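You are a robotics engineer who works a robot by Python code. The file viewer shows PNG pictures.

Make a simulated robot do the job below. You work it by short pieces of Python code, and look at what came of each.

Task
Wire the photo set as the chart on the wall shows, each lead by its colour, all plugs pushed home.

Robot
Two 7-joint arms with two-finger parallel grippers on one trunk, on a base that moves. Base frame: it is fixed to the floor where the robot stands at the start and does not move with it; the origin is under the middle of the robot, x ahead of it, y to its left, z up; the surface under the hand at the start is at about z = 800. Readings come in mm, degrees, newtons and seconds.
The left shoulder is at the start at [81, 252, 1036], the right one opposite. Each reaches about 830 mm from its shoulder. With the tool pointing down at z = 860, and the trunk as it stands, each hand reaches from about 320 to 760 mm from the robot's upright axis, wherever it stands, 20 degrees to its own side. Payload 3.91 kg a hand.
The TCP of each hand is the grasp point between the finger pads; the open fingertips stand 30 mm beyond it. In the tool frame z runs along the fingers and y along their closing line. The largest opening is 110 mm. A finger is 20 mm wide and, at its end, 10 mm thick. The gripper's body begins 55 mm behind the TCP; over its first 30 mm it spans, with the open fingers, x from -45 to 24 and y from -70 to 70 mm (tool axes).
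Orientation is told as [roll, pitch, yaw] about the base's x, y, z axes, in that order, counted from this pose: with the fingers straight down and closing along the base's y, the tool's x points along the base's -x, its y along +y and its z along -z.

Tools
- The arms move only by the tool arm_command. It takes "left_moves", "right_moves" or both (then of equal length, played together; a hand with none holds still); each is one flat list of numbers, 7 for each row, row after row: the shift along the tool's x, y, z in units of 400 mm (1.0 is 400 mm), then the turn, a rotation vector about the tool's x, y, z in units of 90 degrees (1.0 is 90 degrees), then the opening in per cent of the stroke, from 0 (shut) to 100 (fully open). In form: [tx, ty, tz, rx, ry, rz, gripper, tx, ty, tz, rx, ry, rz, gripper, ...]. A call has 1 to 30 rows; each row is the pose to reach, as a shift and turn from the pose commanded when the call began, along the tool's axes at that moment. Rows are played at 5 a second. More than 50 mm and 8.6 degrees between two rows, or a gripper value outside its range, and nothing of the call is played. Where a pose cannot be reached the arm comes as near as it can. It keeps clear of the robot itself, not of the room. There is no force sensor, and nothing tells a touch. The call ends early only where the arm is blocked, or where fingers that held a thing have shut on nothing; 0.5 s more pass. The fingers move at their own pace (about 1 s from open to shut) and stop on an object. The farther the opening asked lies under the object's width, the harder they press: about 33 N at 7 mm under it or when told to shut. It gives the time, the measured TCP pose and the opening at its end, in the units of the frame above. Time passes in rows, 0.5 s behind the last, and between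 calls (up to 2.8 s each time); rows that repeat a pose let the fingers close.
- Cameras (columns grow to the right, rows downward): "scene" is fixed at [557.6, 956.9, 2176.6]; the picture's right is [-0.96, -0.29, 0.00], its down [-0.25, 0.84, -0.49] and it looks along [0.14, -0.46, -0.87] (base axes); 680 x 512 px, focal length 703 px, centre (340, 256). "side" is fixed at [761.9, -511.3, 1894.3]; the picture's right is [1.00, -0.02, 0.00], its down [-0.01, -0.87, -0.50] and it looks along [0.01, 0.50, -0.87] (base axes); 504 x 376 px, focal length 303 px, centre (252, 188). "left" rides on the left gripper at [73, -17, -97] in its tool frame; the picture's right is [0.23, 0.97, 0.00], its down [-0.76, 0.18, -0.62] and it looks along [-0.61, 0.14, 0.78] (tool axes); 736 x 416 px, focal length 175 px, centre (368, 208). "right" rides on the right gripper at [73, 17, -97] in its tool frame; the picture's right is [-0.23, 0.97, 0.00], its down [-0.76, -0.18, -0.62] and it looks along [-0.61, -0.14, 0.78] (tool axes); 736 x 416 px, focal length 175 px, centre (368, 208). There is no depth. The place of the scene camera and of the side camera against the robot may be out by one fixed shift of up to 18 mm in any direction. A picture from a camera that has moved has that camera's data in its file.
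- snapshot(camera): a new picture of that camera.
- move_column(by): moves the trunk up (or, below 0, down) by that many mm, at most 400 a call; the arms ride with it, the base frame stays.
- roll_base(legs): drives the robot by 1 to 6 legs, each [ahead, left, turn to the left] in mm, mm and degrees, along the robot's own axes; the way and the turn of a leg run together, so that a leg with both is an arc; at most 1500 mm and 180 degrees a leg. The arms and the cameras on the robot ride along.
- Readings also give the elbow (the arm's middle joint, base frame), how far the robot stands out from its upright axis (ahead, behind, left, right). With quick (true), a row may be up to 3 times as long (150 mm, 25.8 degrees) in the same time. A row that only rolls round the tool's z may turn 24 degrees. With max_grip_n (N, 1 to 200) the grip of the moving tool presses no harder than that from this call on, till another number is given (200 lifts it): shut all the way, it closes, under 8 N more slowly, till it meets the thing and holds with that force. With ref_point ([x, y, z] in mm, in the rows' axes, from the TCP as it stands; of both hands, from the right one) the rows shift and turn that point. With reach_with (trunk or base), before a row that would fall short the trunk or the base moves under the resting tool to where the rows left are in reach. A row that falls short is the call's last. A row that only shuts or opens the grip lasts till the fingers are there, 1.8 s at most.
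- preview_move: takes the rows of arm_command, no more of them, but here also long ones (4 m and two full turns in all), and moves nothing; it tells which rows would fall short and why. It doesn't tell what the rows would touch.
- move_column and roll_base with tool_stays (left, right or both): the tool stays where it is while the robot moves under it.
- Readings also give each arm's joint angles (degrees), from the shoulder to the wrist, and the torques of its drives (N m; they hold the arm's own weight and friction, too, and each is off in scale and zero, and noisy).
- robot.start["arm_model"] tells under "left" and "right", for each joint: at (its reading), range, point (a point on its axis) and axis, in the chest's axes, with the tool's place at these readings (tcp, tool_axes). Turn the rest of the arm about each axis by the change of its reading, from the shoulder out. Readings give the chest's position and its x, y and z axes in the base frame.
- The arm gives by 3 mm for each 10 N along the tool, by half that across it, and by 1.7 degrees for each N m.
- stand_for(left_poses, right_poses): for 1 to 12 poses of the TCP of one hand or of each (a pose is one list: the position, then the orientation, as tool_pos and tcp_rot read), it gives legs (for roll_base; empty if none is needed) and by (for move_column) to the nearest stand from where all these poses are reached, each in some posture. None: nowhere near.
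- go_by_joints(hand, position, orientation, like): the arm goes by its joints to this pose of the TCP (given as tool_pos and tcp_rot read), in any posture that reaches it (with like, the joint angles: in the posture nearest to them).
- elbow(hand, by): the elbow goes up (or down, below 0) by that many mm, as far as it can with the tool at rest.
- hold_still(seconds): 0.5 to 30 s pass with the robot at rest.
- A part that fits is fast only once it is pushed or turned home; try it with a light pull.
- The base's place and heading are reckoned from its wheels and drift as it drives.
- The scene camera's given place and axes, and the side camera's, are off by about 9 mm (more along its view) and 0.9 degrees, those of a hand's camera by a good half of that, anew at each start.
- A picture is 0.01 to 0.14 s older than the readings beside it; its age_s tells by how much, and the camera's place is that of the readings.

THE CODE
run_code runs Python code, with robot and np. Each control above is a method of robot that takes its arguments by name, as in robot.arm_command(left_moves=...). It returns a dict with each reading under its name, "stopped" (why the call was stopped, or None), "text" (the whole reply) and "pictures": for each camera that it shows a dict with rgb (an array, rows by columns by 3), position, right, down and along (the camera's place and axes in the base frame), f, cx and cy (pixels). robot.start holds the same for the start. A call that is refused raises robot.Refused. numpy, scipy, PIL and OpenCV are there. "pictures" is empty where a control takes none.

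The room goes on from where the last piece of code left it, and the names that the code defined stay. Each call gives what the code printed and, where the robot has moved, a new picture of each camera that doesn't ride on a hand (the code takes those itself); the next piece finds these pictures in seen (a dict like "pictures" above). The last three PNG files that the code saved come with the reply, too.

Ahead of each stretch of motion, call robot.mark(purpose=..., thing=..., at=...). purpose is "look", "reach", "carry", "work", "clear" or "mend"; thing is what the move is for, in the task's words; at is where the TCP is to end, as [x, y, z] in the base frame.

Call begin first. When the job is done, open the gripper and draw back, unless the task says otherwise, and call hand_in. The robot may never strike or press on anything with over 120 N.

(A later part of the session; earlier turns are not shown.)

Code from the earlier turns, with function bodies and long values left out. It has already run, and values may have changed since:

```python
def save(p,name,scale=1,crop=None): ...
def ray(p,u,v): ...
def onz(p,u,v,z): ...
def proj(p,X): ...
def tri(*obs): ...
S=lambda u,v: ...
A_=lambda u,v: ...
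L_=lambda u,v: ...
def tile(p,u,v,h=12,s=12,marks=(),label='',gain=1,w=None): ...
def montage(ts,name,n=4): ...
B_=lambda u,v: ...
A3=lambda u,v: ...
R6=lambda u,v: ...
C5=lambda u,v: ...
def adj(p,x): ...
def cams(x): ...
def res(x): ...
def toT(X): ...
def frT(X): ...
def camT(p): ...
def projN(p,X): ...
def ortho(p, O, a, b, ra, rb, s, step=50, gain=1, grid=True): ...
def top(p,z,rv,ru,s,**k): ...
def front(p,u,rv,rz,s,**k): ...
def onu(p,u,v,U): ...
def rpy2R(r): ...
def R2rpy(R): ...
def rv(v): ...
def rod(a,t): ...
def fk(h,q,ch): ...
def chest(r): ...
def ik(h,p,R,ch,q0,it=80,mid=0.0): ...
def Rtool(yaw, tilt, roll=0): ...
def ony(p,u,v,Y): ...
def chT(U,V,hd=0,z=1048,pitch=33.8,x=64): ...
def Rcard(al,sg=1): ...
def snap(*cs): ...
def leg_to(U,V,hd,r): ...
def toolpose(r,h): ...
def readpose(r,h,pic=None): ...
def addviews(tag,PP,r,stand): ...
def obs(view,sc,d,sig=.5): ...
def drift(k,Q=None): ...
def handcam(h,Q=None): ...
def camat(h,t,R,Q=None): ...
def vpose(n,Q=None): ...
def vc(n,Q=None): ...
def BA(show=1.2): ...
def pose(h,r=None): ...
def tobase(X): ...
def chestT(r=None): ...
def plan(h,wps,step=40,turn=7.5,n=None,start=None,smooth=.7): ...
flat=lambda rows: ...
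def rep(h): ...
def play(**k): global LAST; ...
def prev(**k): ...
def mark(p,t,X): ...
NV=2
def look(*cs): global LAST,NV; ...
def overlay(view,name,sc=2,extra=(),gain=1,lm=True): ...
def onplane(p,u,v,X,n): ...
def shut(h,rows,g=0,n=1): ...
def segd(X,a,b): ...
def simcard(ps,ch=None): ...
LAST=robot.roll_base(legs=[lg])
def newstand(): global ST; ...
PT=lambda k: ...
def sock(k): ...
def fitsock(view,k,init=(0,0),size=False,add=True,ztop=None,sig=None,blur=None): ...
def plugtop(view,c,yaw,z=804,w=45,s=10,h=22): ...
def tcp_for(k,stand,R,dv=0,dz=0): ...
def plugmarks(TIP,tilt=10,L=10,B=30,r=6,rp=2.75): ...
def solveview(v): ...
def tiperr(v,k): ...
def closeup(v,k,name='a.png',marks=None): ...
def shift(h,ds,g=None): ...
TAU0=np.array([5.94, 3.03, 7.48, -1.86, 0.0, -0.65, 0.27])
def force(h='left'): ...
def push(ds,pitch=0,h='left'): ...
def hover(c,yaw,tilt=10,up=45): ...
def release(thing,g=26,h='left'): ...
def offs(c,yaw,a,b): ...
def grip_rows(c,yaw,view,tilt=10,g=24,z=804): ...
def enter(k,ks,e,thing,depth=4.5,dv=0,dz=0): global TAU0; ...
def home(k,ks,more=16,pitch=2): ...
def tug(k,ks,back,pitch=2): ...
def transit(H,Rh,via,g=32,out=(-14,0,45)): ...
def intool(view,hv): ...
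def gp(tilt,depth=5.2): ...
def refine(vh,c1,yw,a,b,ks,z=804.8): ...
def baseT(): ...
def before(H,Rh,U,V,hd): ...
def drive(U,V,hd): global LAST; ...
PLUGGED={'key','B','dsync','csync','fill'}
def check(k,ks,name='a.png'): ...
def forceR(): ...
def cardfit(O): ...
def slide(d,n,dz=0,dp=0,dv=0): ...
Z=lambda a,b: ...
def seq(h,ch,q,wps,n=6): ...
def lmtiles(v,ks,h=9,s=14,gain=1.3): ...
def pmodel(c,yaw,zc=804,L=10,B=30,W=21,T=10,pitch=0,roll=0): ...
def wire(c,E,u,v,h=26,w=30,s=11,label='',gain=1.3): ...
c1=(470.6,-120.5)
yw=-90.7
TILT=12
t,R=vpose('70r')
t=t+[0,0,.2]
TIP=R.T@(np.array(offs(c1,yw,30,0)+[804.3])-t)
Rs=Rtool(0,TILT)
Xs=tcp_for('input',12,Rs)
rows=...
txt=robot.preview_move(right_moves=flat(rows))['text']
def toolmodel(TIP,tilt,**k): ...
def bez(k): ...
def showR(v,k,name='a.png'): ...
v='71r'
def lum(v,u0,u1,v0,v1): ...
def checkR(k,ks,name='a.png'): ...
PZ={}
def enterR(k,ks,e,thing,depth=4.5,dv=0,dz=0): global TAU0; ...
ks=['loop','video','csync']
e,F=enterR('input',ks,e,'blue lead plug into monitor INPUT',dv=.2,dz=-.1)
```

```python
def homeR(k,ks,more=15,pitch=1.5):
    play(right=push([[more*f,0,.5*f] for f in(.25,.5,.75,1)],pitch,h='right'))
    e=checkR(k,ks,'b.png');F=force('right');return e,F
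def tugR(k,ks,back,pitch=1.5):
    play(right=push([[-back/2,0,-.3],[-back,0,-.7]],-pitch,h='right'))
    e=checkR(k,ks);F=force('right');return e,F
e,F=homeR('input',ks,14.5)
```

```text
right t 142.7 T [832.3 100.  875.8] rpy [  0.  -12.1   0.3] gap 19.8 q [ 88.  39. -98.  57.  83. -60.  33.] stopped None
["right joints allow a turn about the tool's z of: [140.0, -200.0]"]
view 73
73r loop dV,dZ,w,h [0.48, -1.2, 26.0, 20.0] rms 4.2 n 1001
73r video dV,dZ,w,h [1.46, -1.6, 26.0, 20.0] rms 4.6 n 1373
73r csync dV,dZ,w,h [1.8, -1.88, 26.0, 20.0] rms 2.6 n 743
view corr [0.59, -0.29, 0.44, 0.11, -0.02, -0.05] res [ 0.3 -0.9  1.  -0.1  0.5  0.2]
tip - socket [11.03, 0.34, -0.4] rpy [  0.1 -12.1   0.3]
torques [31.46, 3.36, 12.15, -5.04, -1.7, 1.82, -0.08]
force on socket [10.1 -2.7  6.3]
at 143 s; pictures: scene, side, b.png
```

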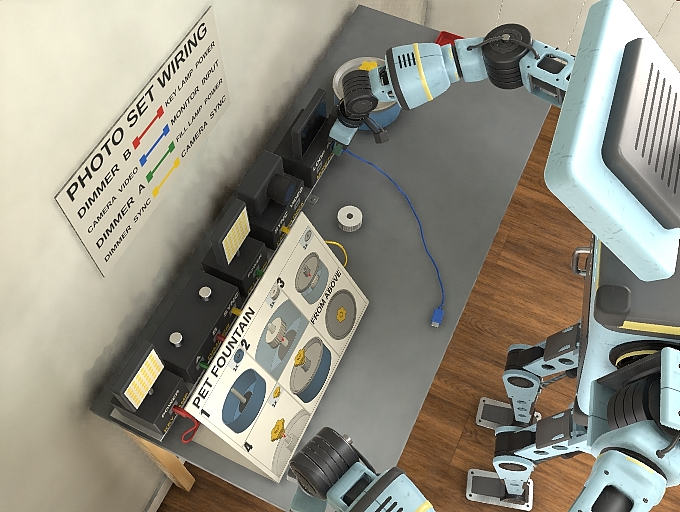

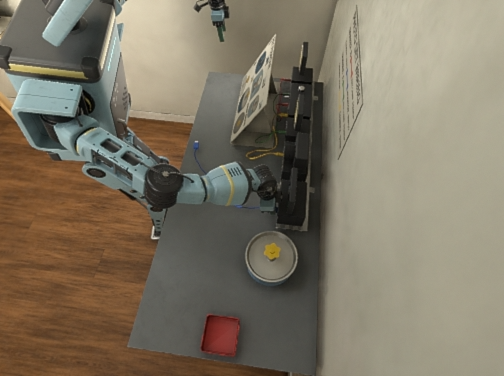

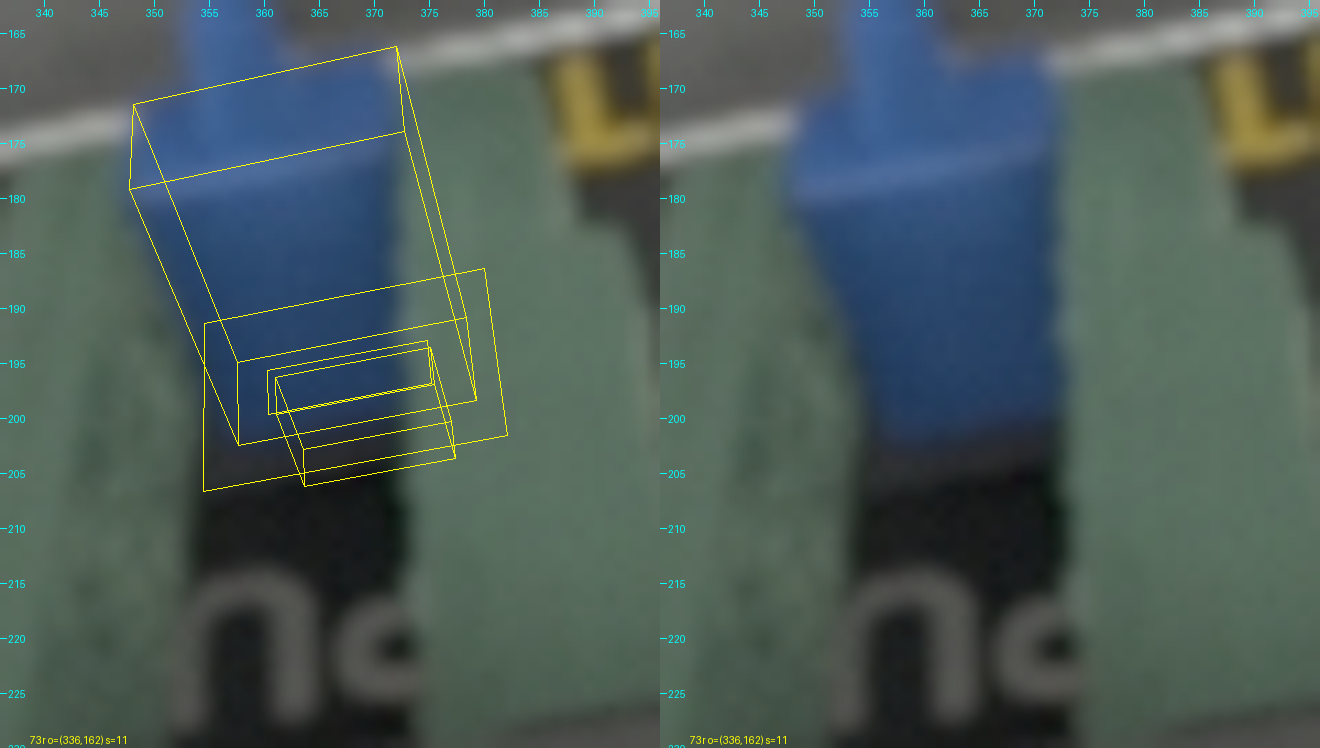

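```python
play(right=push([[2.5,0,.3],[5,0,.6]],.9,h='right'))
e=checkR('input',ks,'b.png');F=force('right')
```

```text
right t 143.5 T [832.2 100.  875.6] rpy [ -0.3 -12.4   0.3] gap 19.8 q [ 88.  39. -98.  57.  82. -59.  34.] stopped None
["right joints allow a turn about the tool's z of: [140.0, -200.0]"]
view 74
74r loop dV,dZ,w,h [2.13, -1.8, 26.0, 20.0] rms 4.0 n 1005
74r video dV,dZ,w,h [4.07, -2.43, 26.0, 20.0] rms 4.4 n 1385
74r csync dV,dZ,w,h [5.06, -2.83, 26.0, 20.0] rms 2.4 n 706
view corr [1.24, -1.52, 0.33, 0.12, -0.03, -0.13] res [-0.2 -1.4  1.3 -0.1  0.7  0.3]
tip - socket [11.34, 0.36, -0.49] rpy [ -0.1 -12.4   0.2]
torques [37.32, 3.03, 14.24, -6.28, -2.72, 3.38, -0.03]
force on socket [17.7 -2.9 10.4]
at 143 s; pictures: scene, side, b.png
```

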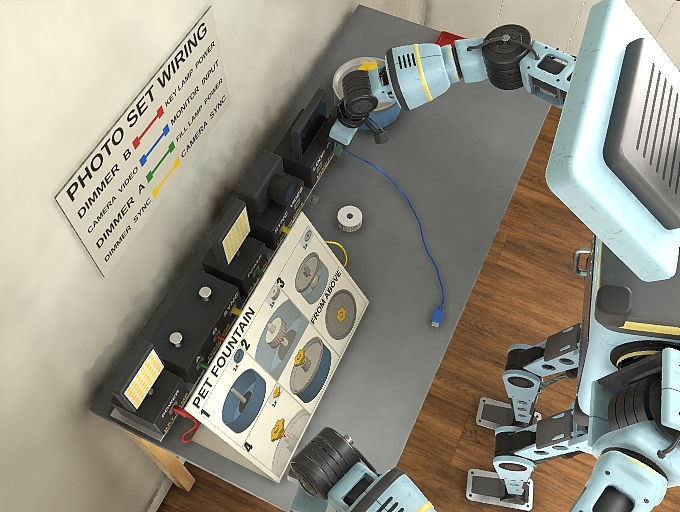

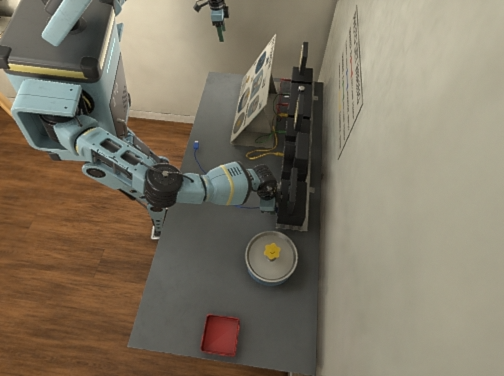

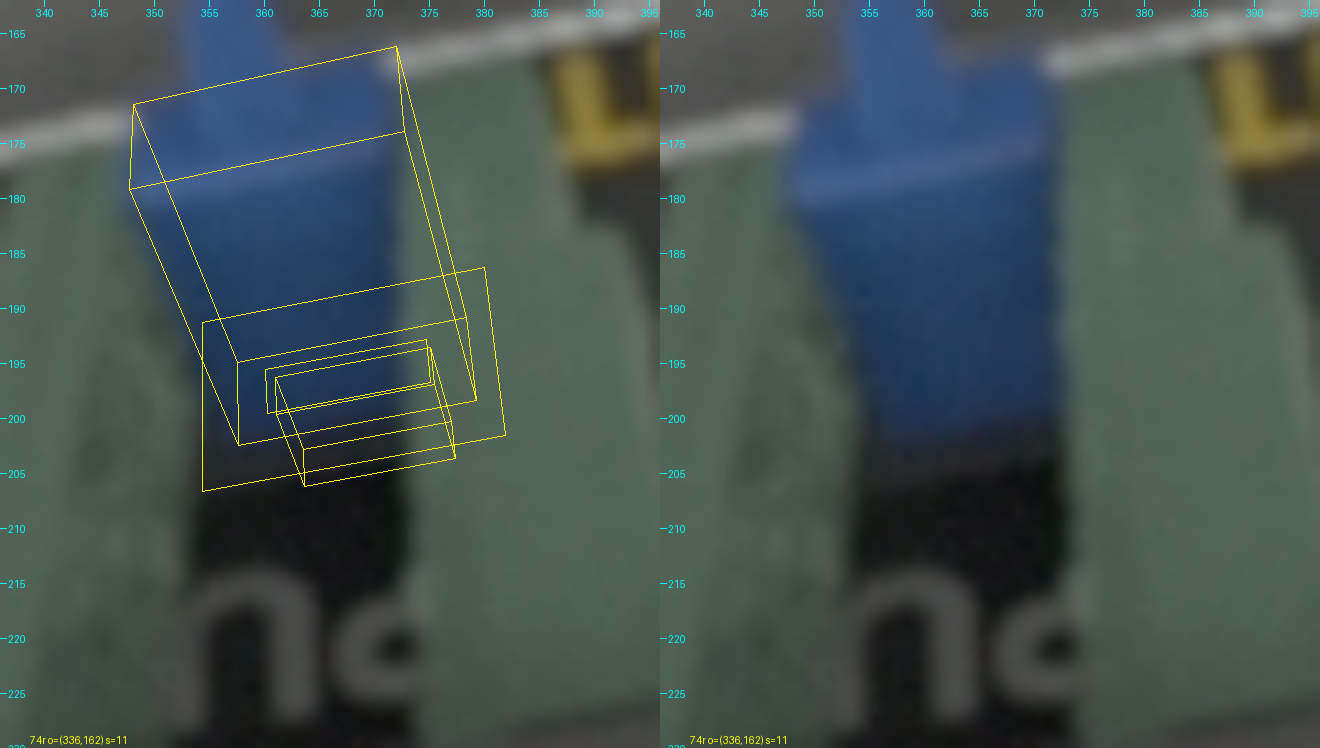

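```python
play(right=push([[-7.5,0,-.7],[-15,0,-1.4]],-2.4,h='right'))
e=checkR('input',ks);F=force('right')
look('scene','side');plugtop(f'{NV}scene',(471,380),90,z=808,w=60,h=30,s=8).save('b.png')
```

```text
right t 144.2 T [832.2  99.9 875.8] rpy [ -0.1 -12.3   0.1] gap 19.8 q [ 88.  40. -98.  59.  82. -60.  35.] stopped None
["right joints allow a turn about the tool's z of: [140.0, -200.0]"]
view 75
75r loop dV,dZ,w,h [0.4, -1.08, 26.0, 20.0] rms 4.0 n 1006
75r video dV,dZ,w,h [0.71, -1.25, 26.0, 20.0] rms 4.2 n 1407
75r csync dV,dZ,w,h [0.55, -1.46, 26.0, 20.0] rms 2.2 n 739
view corr [0.3, -0.35, 0.61, 0.12, -0.02, 0.02] res [ 0.  -0.8  1.   0.2  0.2  0.1]
tip - socket [10.8, 0.22, -0.2] rpy [ -0.  -12.2   0.1]
torques [23.68, 2.2, 8.41, -0.05, 0.05, -0.41, 0.0]
force on socket [-2.9 -0.2  1.4]
view 76
at 144 s; pictures: scene, side, a.png, b.png
```

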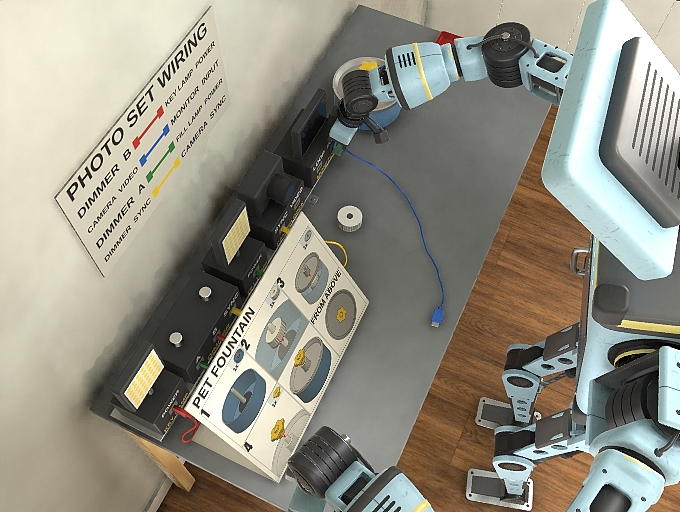

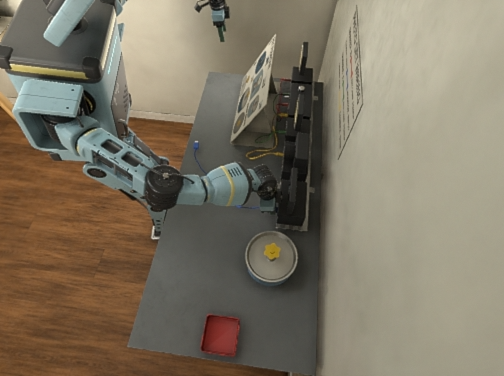

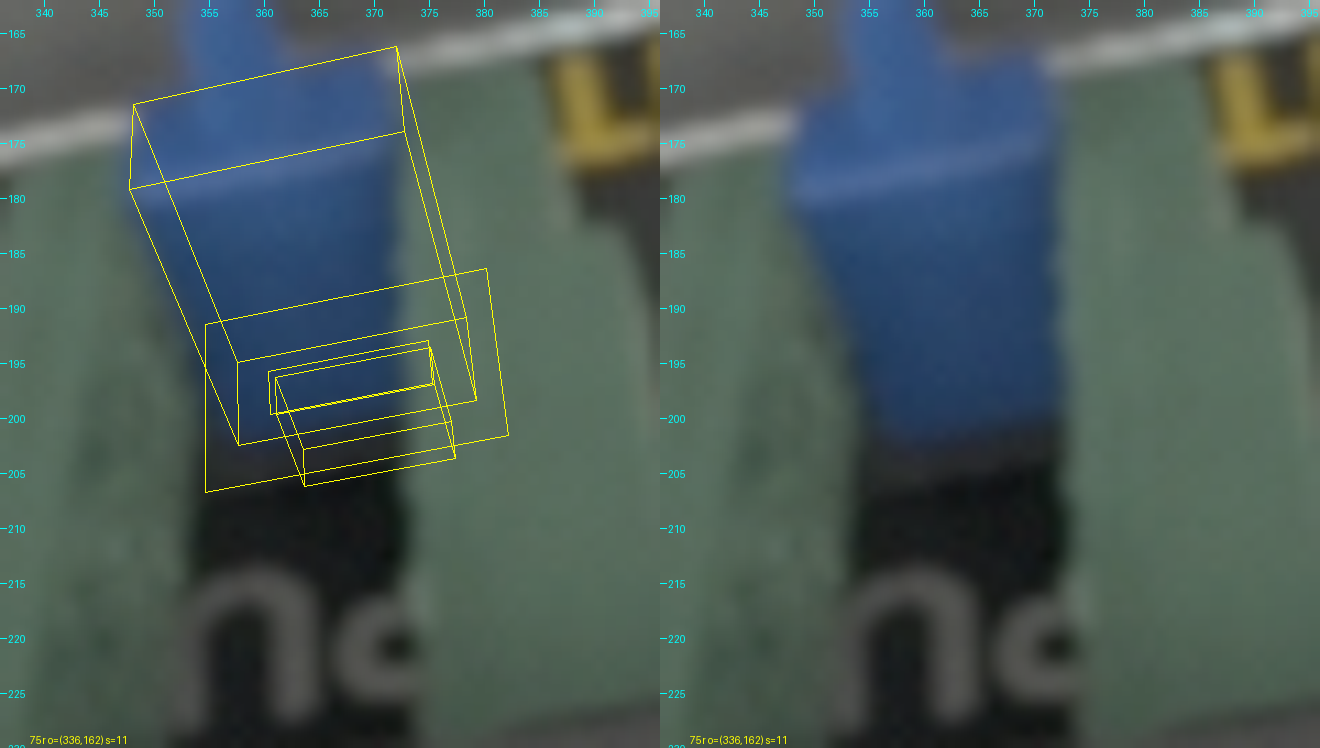

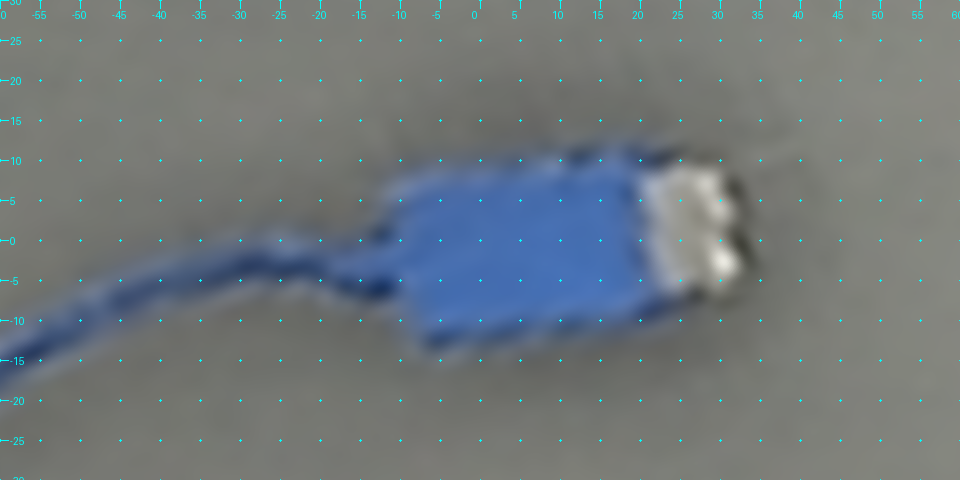

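```python
PLUGGED.add('input');PZ['input']=(13,7);PZ['video']=(13,7)
ring=[[858,311+28*np.cos(a),933+28*np.sin(a)] for a in np.radians(np.arange(0,360,10))]
E=[(np.array(ring[i]),np.array(ring[i-1])) for i in range(36)]
T=[]
for v,h,s in(('71r',100,3),('72r',100,3),('76scene',25,12),('51r',25,12)):
    u,w=proj(vc(v),np.array([858,311,933.]));T.append(wire(vc(v),E,u,w,h=h,w=h,s=s,label=v,gain=1.9))
montage(T,'a.png',n=2)
```

```text
at 144 s; pictures: a.png
```

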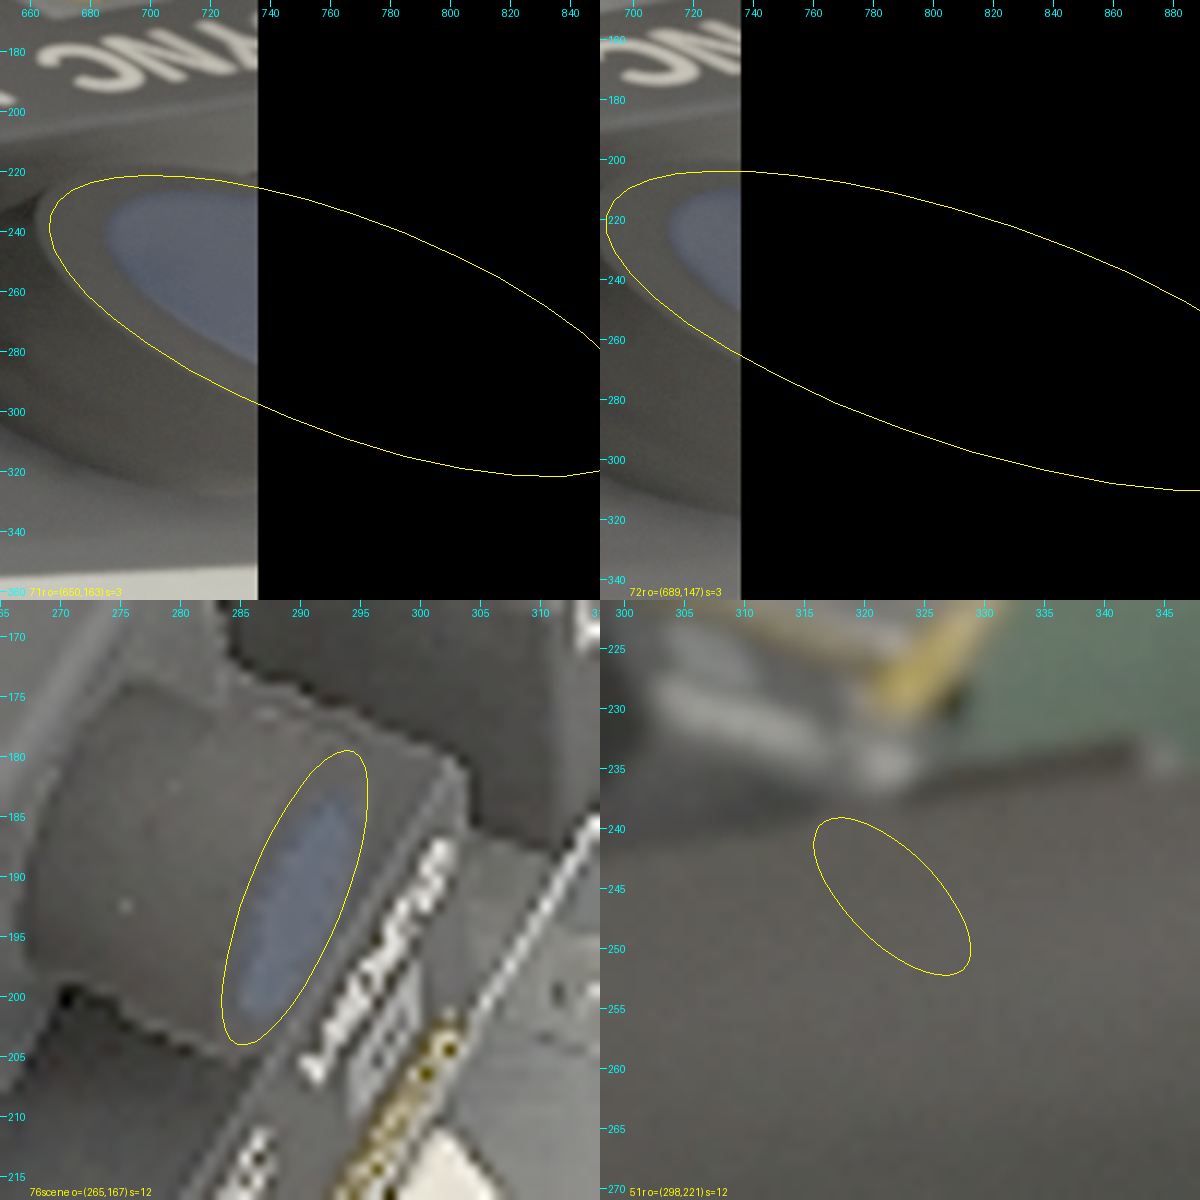

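```python
TIP1=TIP.copy()
release('blue lead plug',32,'right');e=checkR('input',ks,'c.png')
TILT=20;GP=gp(TILT);c2=(472.3,380.3);yw2=97
H,Rh=hover(c2,yw2,TILT,45);p,R=pose('right')
rows,poses=plan('right',[(p+[-22,0,45],R,32),(np.array([690,170,945.]),Rtool(30,15),38),(H+[20,-35,25],Rtool(88,TILT),40),(H,Rh,40)])
txt=robot.preview_move(right_moves=flat(rows))['text'];print(len(rows),txt,H)
if 'every row' in txt:
    mark('reach','blue lead other plug',H);play(right=rows)
    look('right','scene');v=f'{NV}r';u,w=proj(vc(v),offs(c2,yw2,10,0)+[804])
    montage([wire(vc(v),pmodel(c2,yw2,804.3),u,w,label=v,h=28,w=30,s=10),plugtop(v,c2,yw2,z=809,w=35,h=28)],'a.png');overlay(v,'b.png',sc=1.6,gain=1.3)
```

```text
right t 144.7 T [830.7 100.  875.9] rpy [ -0.2 -11.7   0.1] gap 34.8 q [ 88.  40. -98.  59.  82. -60.  35.] stopped None
["right joints allow a turn about the tool's z of: [140.0, -200.0]"]
view 77
77r loop dV,dZ,w,h [1.09, -0.02, 26.0, 20.0] rms 3.9 n 993
77r video dV,dZ,w,h [1.14, -0.07, 26.0, 20.0] rms 4.0 n 1385
77r csync dV,dZ,w,h [0.99, -0.12, 26.0, 20.0] rms 2.7 n 776
view corr [0.11, -0.99, -0.08, 0.02, -0.0, 0.01] res [-0.5 -0.5  0.6  0.   0.1 -0. ]
tip - socket [8.26, 0.22, -0.23] rpy [ -0.2 -11.7   0.1]
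torques [24.52, 2.46, 8.82, -0.81, -0.04, -0.13, -0.1]
16 every row is in reach [475.3 355.5 872.7]
right t 148.4 T [474.2 355.4 872.4] rpy [ -0.2 -20.   97.3] gap 45.1 q [  87.   34. -110.  122.   59.  -54.   11.] stopped None
["right joints allow a turn about the tool's z of: [220.0, -220.0]"]
view 78
at 148 s; pictures: scene, side, c.png, a.png, b.png
```

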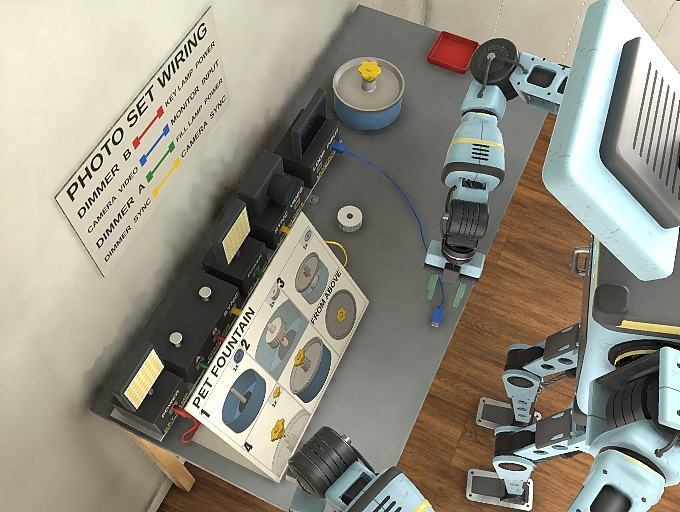

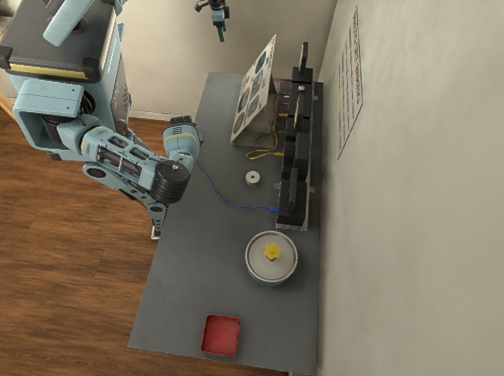

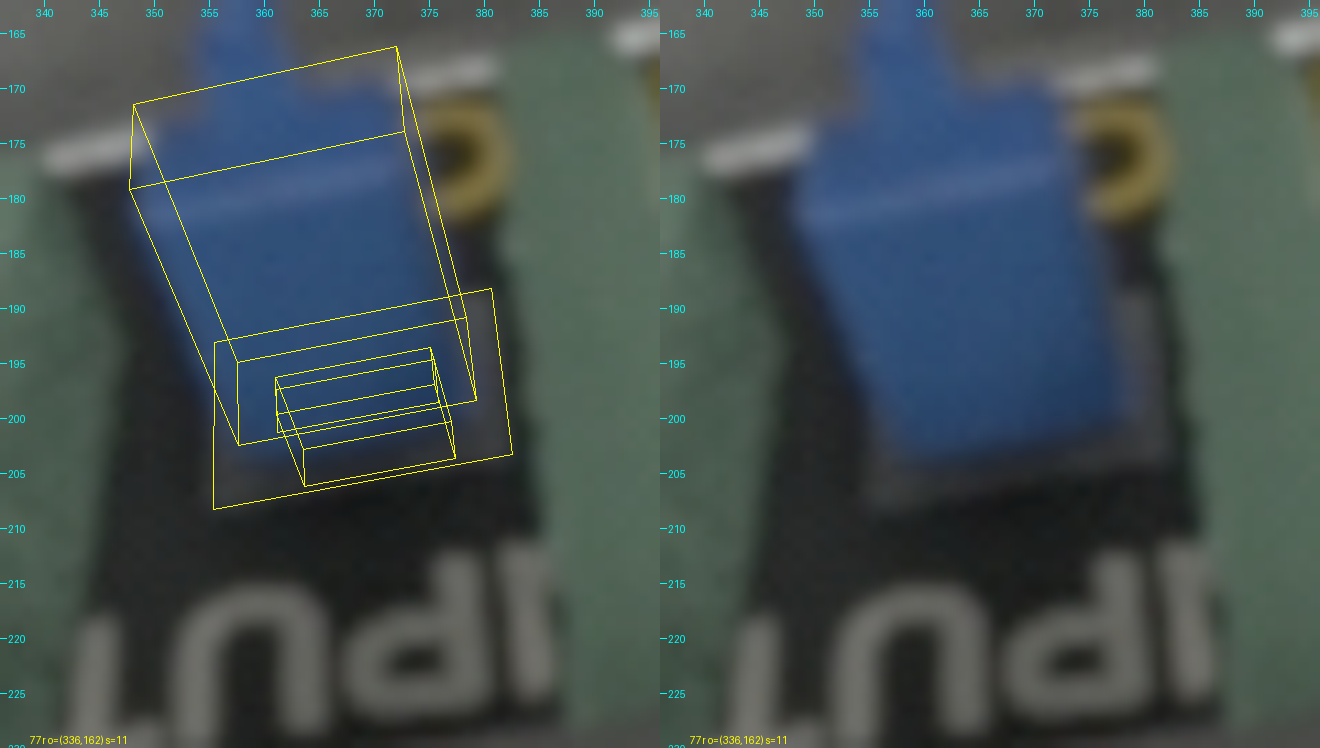

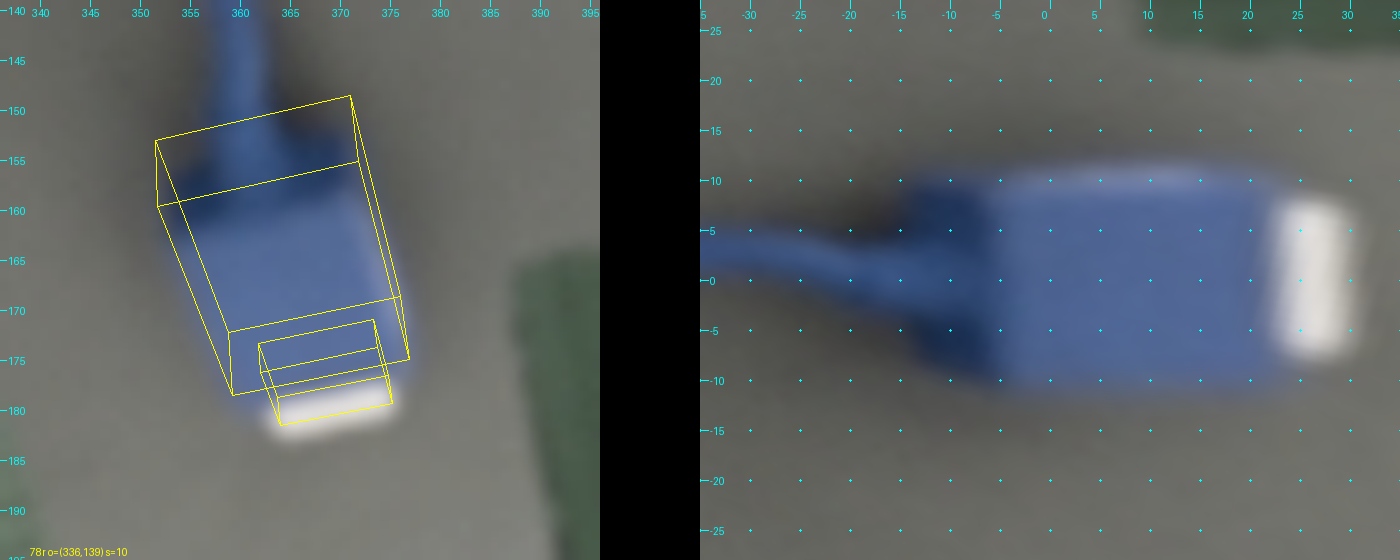

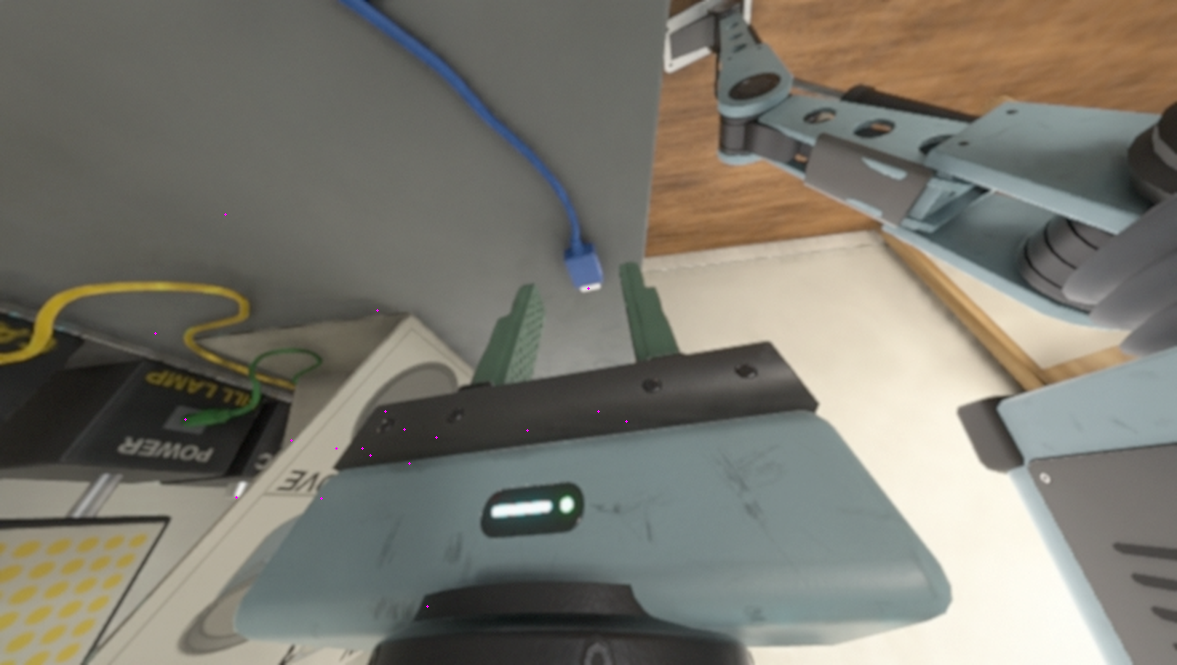

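```python
c2=offs(c2,yw2,2.7,.2)
Rg=Rtool(yw2,TILT);X=np.array([*c2,804.8])-Rg@GP
rows,_=plan('right',[(X,Rg,31)],step=20,start=vpose('78r'));print(len(rows),X)
mark('reach','blue lead other plug',X)
play(right=shut('right',rows))
look('right');v=f'{NV}r';t,R=vpose(v);print(t,R2rpy(R))
u,w=proj(vc(v),offs(c2,yw2,10,0)+[804])
montage([wire(vc(v),pmodel(c2,yw2,804.7,T=10.8),u,w,label=v,h=32,w=34,s=10),wire(vc(v),[],u,w,label=v,h=32,w=34,s=10)],'a.png')
print(LAST['right_joint torques'])
```

```text
4 [472.9 373.4 831.2]
right t 150.0 T [471.9 371.2 831.5] rpy [  0.  -20.2  96.8] gap 19.9 q [  82.   30. -111.  116.   55.  -52.   11.] stopped None
["right joints allow a turn about the tool's z of: [220.0, -220.0]"]
view 79
[472.4 372.  832.3] [ -0.  -20.2  96.8]
[17.19, 0.82, 8.37, 2.56, -0.22, -0.03, 0.03]
at 150 s; pictures: scene, side, a.png
```

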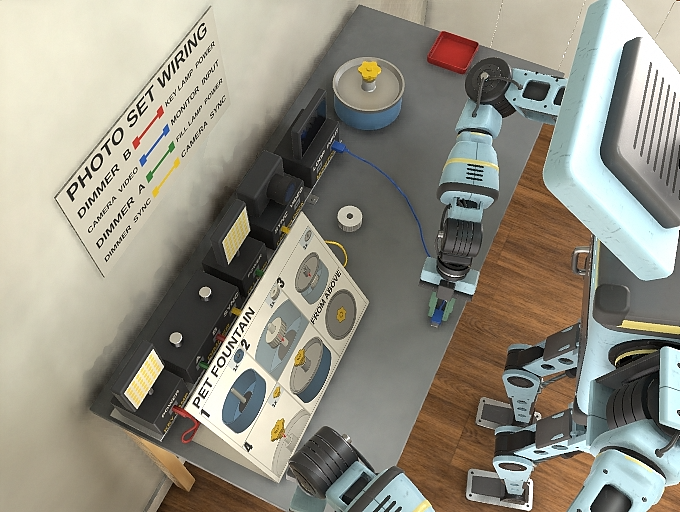

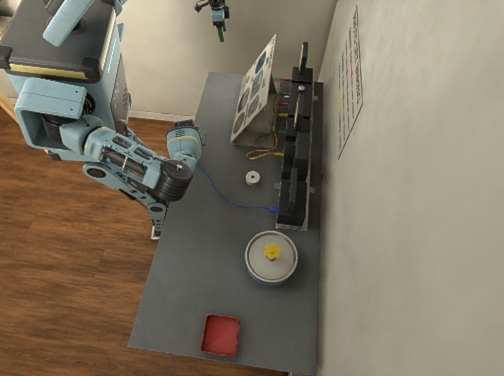

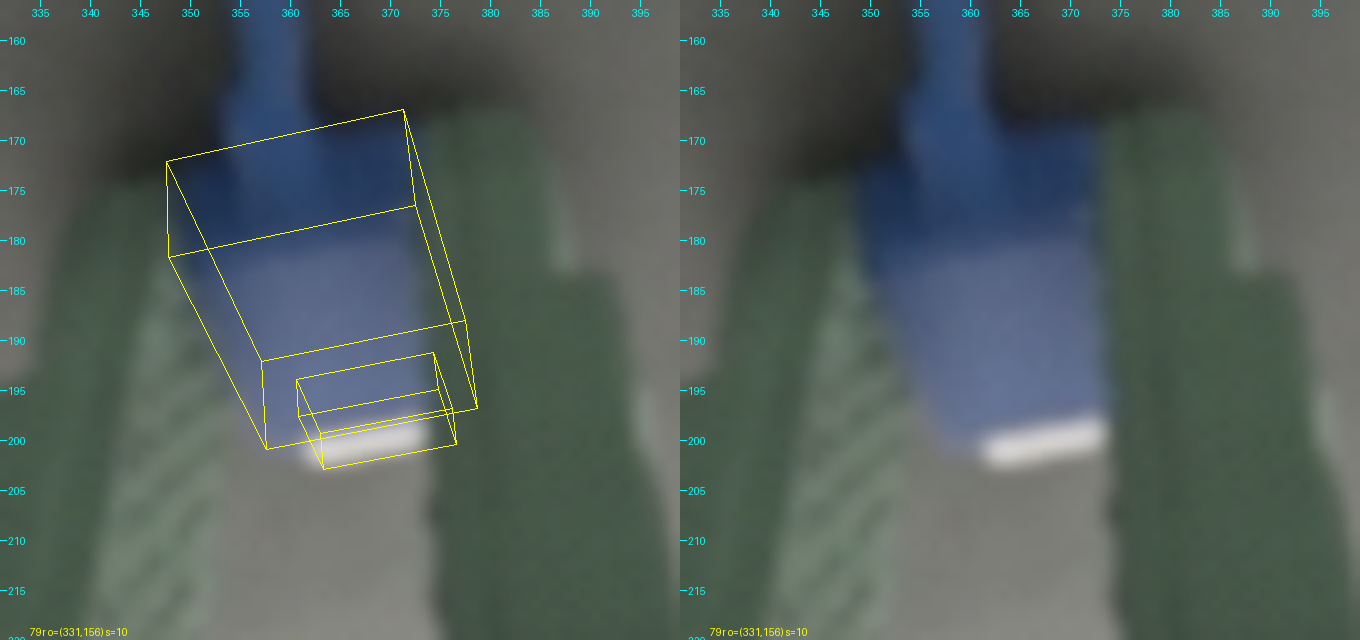

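```python
t,R=vpose('79r')
TIP=R.T@(np.array(offs(c2,yw2,30,0)+[804.9])-t);TIP[1]=0;print(TIP)
Rs=Rtool(0,20.3);Xs=tcp_for('video',11,Rs,dz=1.5);print(Xs)
rows,poses=plan('right',[(t+[8,-8,45],Rtool(93,TILT)),(np.array([590,310,905.]),Rtool(40,TILT)),(Xs+[-85,14,6],Rs),(Xs+[-25,0,0],Rs),(Xs,Rs)],step=35,turn=7.5)
txt=robot.preview_move(right_moves=flat(rows))['text'];print(len(rows),txt)
box=np.array([[x,y,z] for x in(-45,24) for y in(-70,70) for z in(-55,-120)]+[[95,y,z] for y in(-10,45) for z in(-80,-120)])
print('max V of hand near card',[round((P_+box@R_.T)[(P_+box@R_.T)[:,0]>600][:,1].max()) for P_,R_ in poses if ((P_+box@R_.T)[:,0]>600).any()])
if 'every row' in txt:
    mark('carry','blue lead plug to camera VIDEO',Xs)
    play(right=rows);ks=['input','loop','csync'];e=checkR('video',ks);overlay(f'{NV}r','b.png',sc=2,gain=1.4)
```

```text
[-29.    0.   39.9]
[806.3 284.3 878. ]
18 every row is in reach
max V of hand near card [325, 309, 292, 277, 265, 379, 378, 375, 372, 366, 359, 355, 354]
right t 154.1 T [808.2 285.2 875.4] rpy [  0.2 -20.4  -0. ] gap 19.8 q [ 84.  24. -90.  66.  59. -65.  61.] stopped None
["right joints allow a turn about the tool's z of: [120.0, -240.0]"]
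view 80
80r input dV,dZ,w,h [-0.44, -0.3, 26.0, 20.0] rms 4.4 n 204
80r loop dV,dZ,w,h [0.24, -0.63, 26.0, 20.0] rms 2.6 n 606
80r csync dV,dZ,w,h [0.71, -0.69, 26.0, 20.0] rms 2.6 n 536
view corr [0.36, -0.45, 0.29, 0.01, -0.02, 0.01] res [ 0.9 -0.6 -0.3 -0.6  0.5  0.4]
tip - socket [-8.65, 1.37, 0.36] rpy [  0.2 -20.4   0. ]
torques [25.48, 1.12, 9.35, 1.33, -0.33, 0.01, 0.06]
at 154 s; pictures: scene, side, a.png, b.png
```

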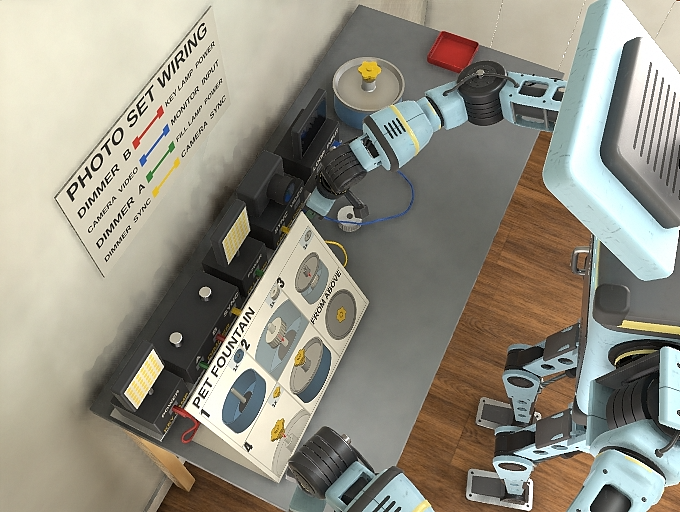

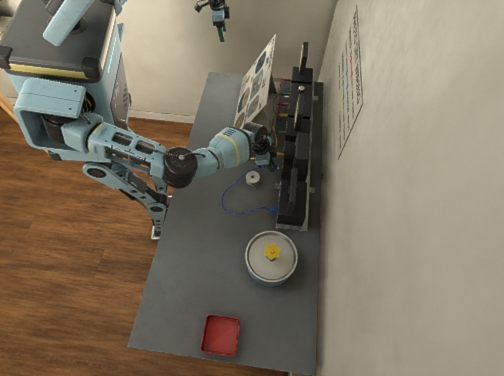

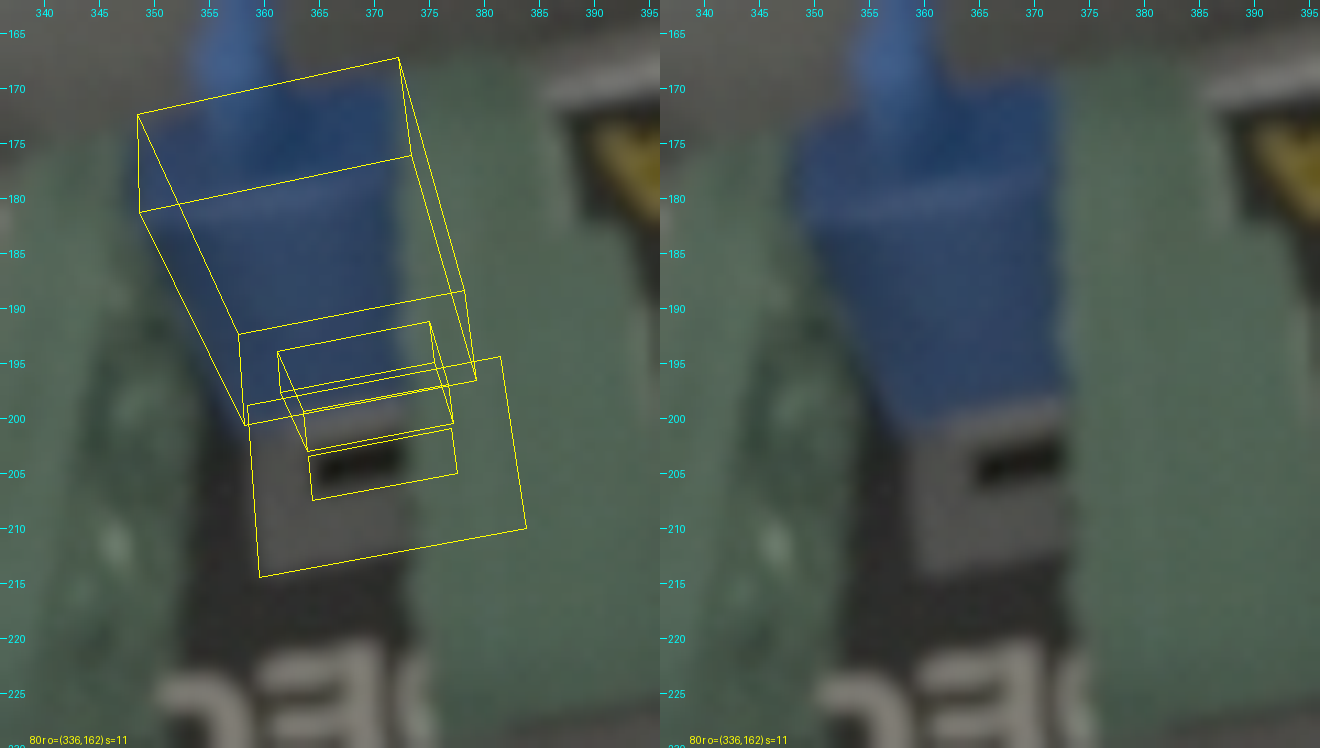

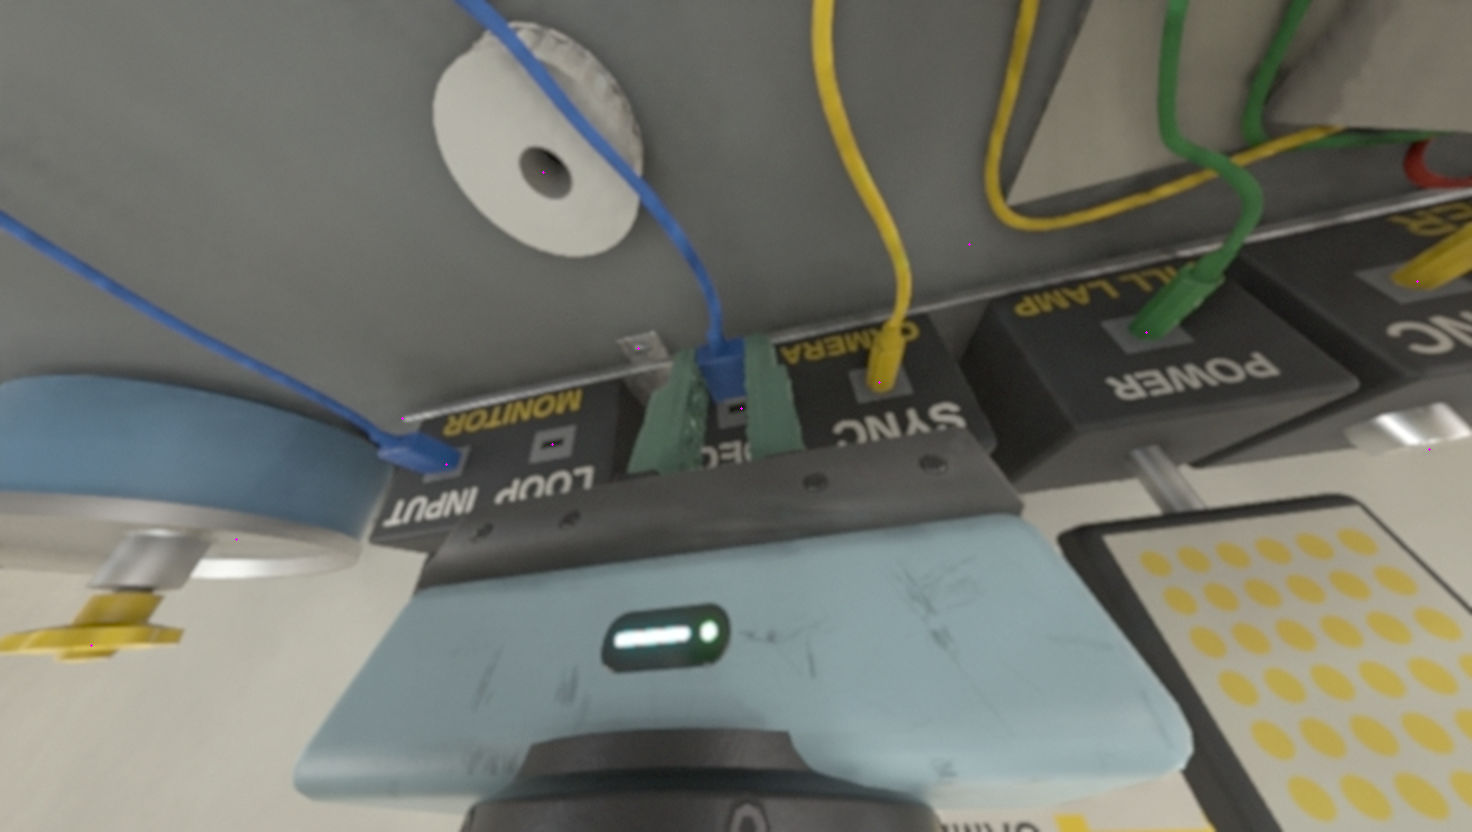

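```python
ks=['loop','csync','fill'];fitsock('80r','fill',ztop=(8,7),sig=.35);solveview('80r');e=tiperr('80r','video')
e,F=enterR('video',ks,e,'blue lead plug into camera VIDEO',depth=4.8,dv=.5,dz=.2)
```

```text
80r fill dV,dZ,w,h [-0.54, -0.56, 26.0, 20.0] rms 2.2 n 667
view corr [0.14, -0.38, 0.56, 0.09, -0.02, 0.04] res [ 0.9 -0.6 -1.1  0.7 -0.5  0.4  0.1  0.5]
tip - socket [-8.87, 1.5, 0.63] rpy [  0.3 -20.4   0. ]
right t 155.2 T [821.3 285.6 876.1] rpy [  0.2 -20.1  -0. ] gap 19.8 q [ 84.  23. -89.  61.  60. -64.  58.] stopped None
["right joints allow a turn about the tool's z of: [120.0, -230.0]"]
view 81
81r loop dV,dZ,w,h [1.59, 1.26, 26.0, 20.0] rms 2.6 n 658
81r csync dV,dZ,w,h [0.72, 0.99, 26.0, 20.0] rms 2.3 n 605
81r fill dV,dZ,w,h [-0.44, 0.57, 26.0, 20.0] rms 2.2 n 774
view corr [-0.85, -0.65, -0.32, 0.07, 0.02, -0.01] res [-0.4 -1.3  0.7 -0.5 -0.1  0.2]
tip - socket [2.52, 0.42, -0.38] rpy [  0.2 -20.1  -0. ]
torques [29.01, 0.38, 10.47, 0.38, -0.56, 0.25, -0.07]
force on socket [0.5 0.1 3.6]
at 155 s; pictures: scene, side, a.png
```

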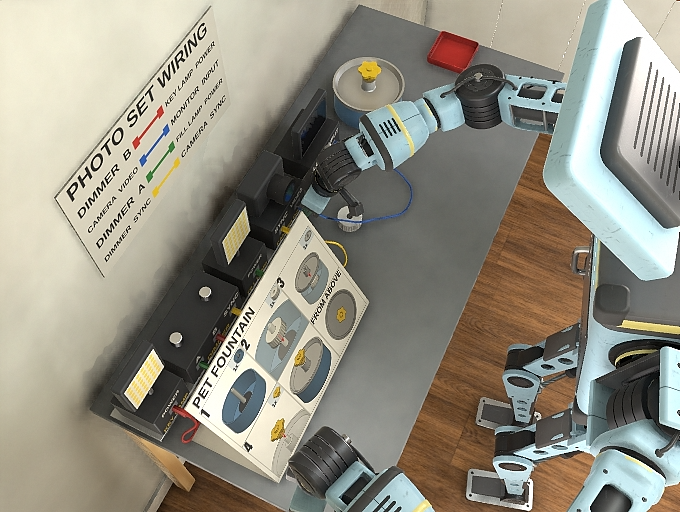

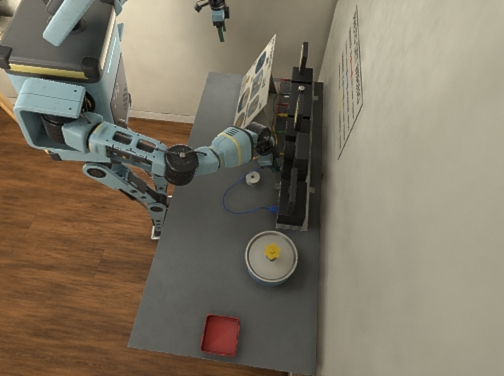

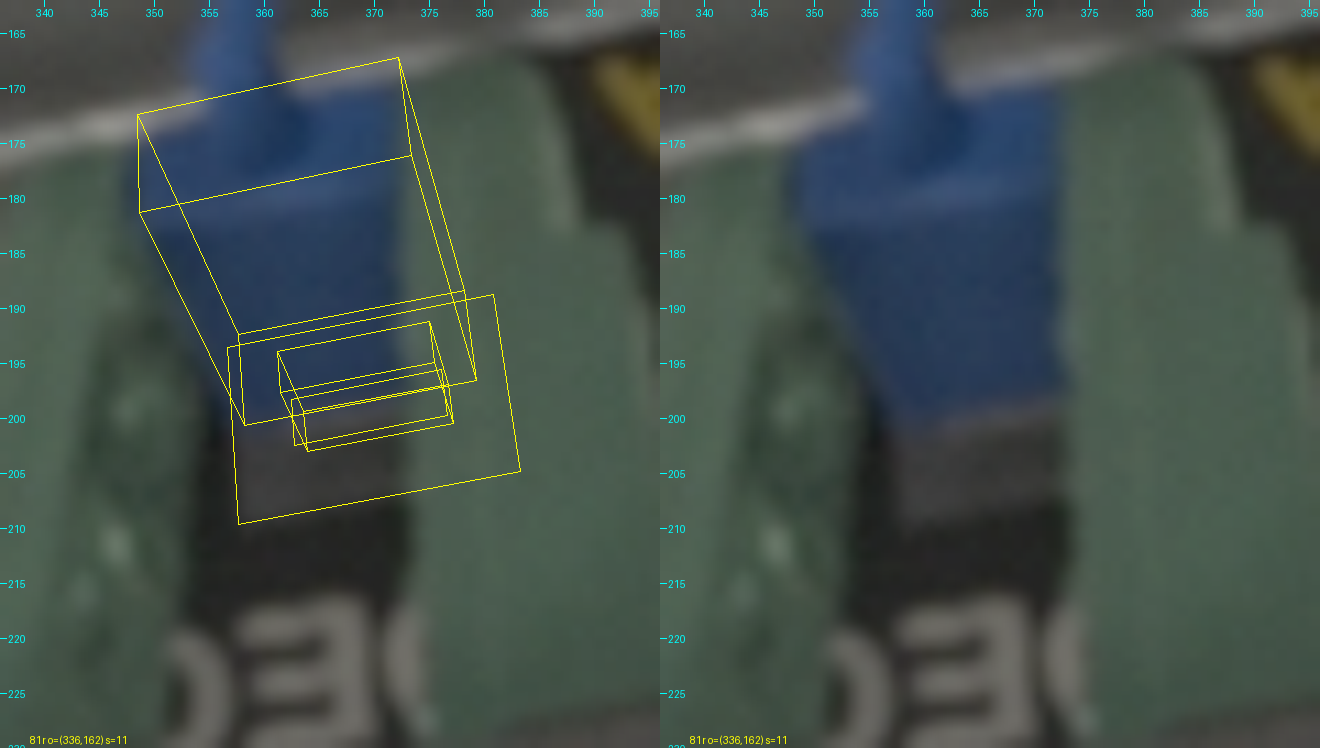

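```python
play(right=push([[18*f,0,1.0*f] for f in(.2,.4,.6,.8,1)],2.1,h='right'))
e=checkR('video',ks,'b.png');F=force('right');look('scene');save(vc(f'{NV}scene'),'a.png',7,(260,140,390,260))
```

```text
right t 156.3 T [826.8 285.4 875.8] rpy [ -0.2 -20.6   0.2] gap 19.8 q [ 84.  21. -89.  57.  60. -63.  56.] stopped None
["right joints allow a turn about the tool's z of: [160.0, -230.0]"]
view 82
82r loop dV,dZ,w,h [-0.12, -0.05, 26.0, 20.0] rms 3.2 n 681
82r csync dV,dZ,w,h [0.87, -0.44, 26.0, 20.0] rms 2.8 n 642
82r fill dV,dZ,w,h [0.82, -0.96, 26.0, 20.0] rms 2.6 n 816
view corr [0.37, -0.34, 0.06, 0.11, -0.01, -0.01] res [ 0.3 -1.4  0.5 -0.3  0.2  0.6]
tip - socket [10.21, 1.07, -0.44] rpy [ -0.1 -20.6   0.2]
torques [39.17, 2.78, 13.56, -3.64, -3.01, 2.3, -0.03]
force on socket [15.4 -0.   8.7]
view 83
at 156 s; pictures: scene, side, b.png, a.png
```

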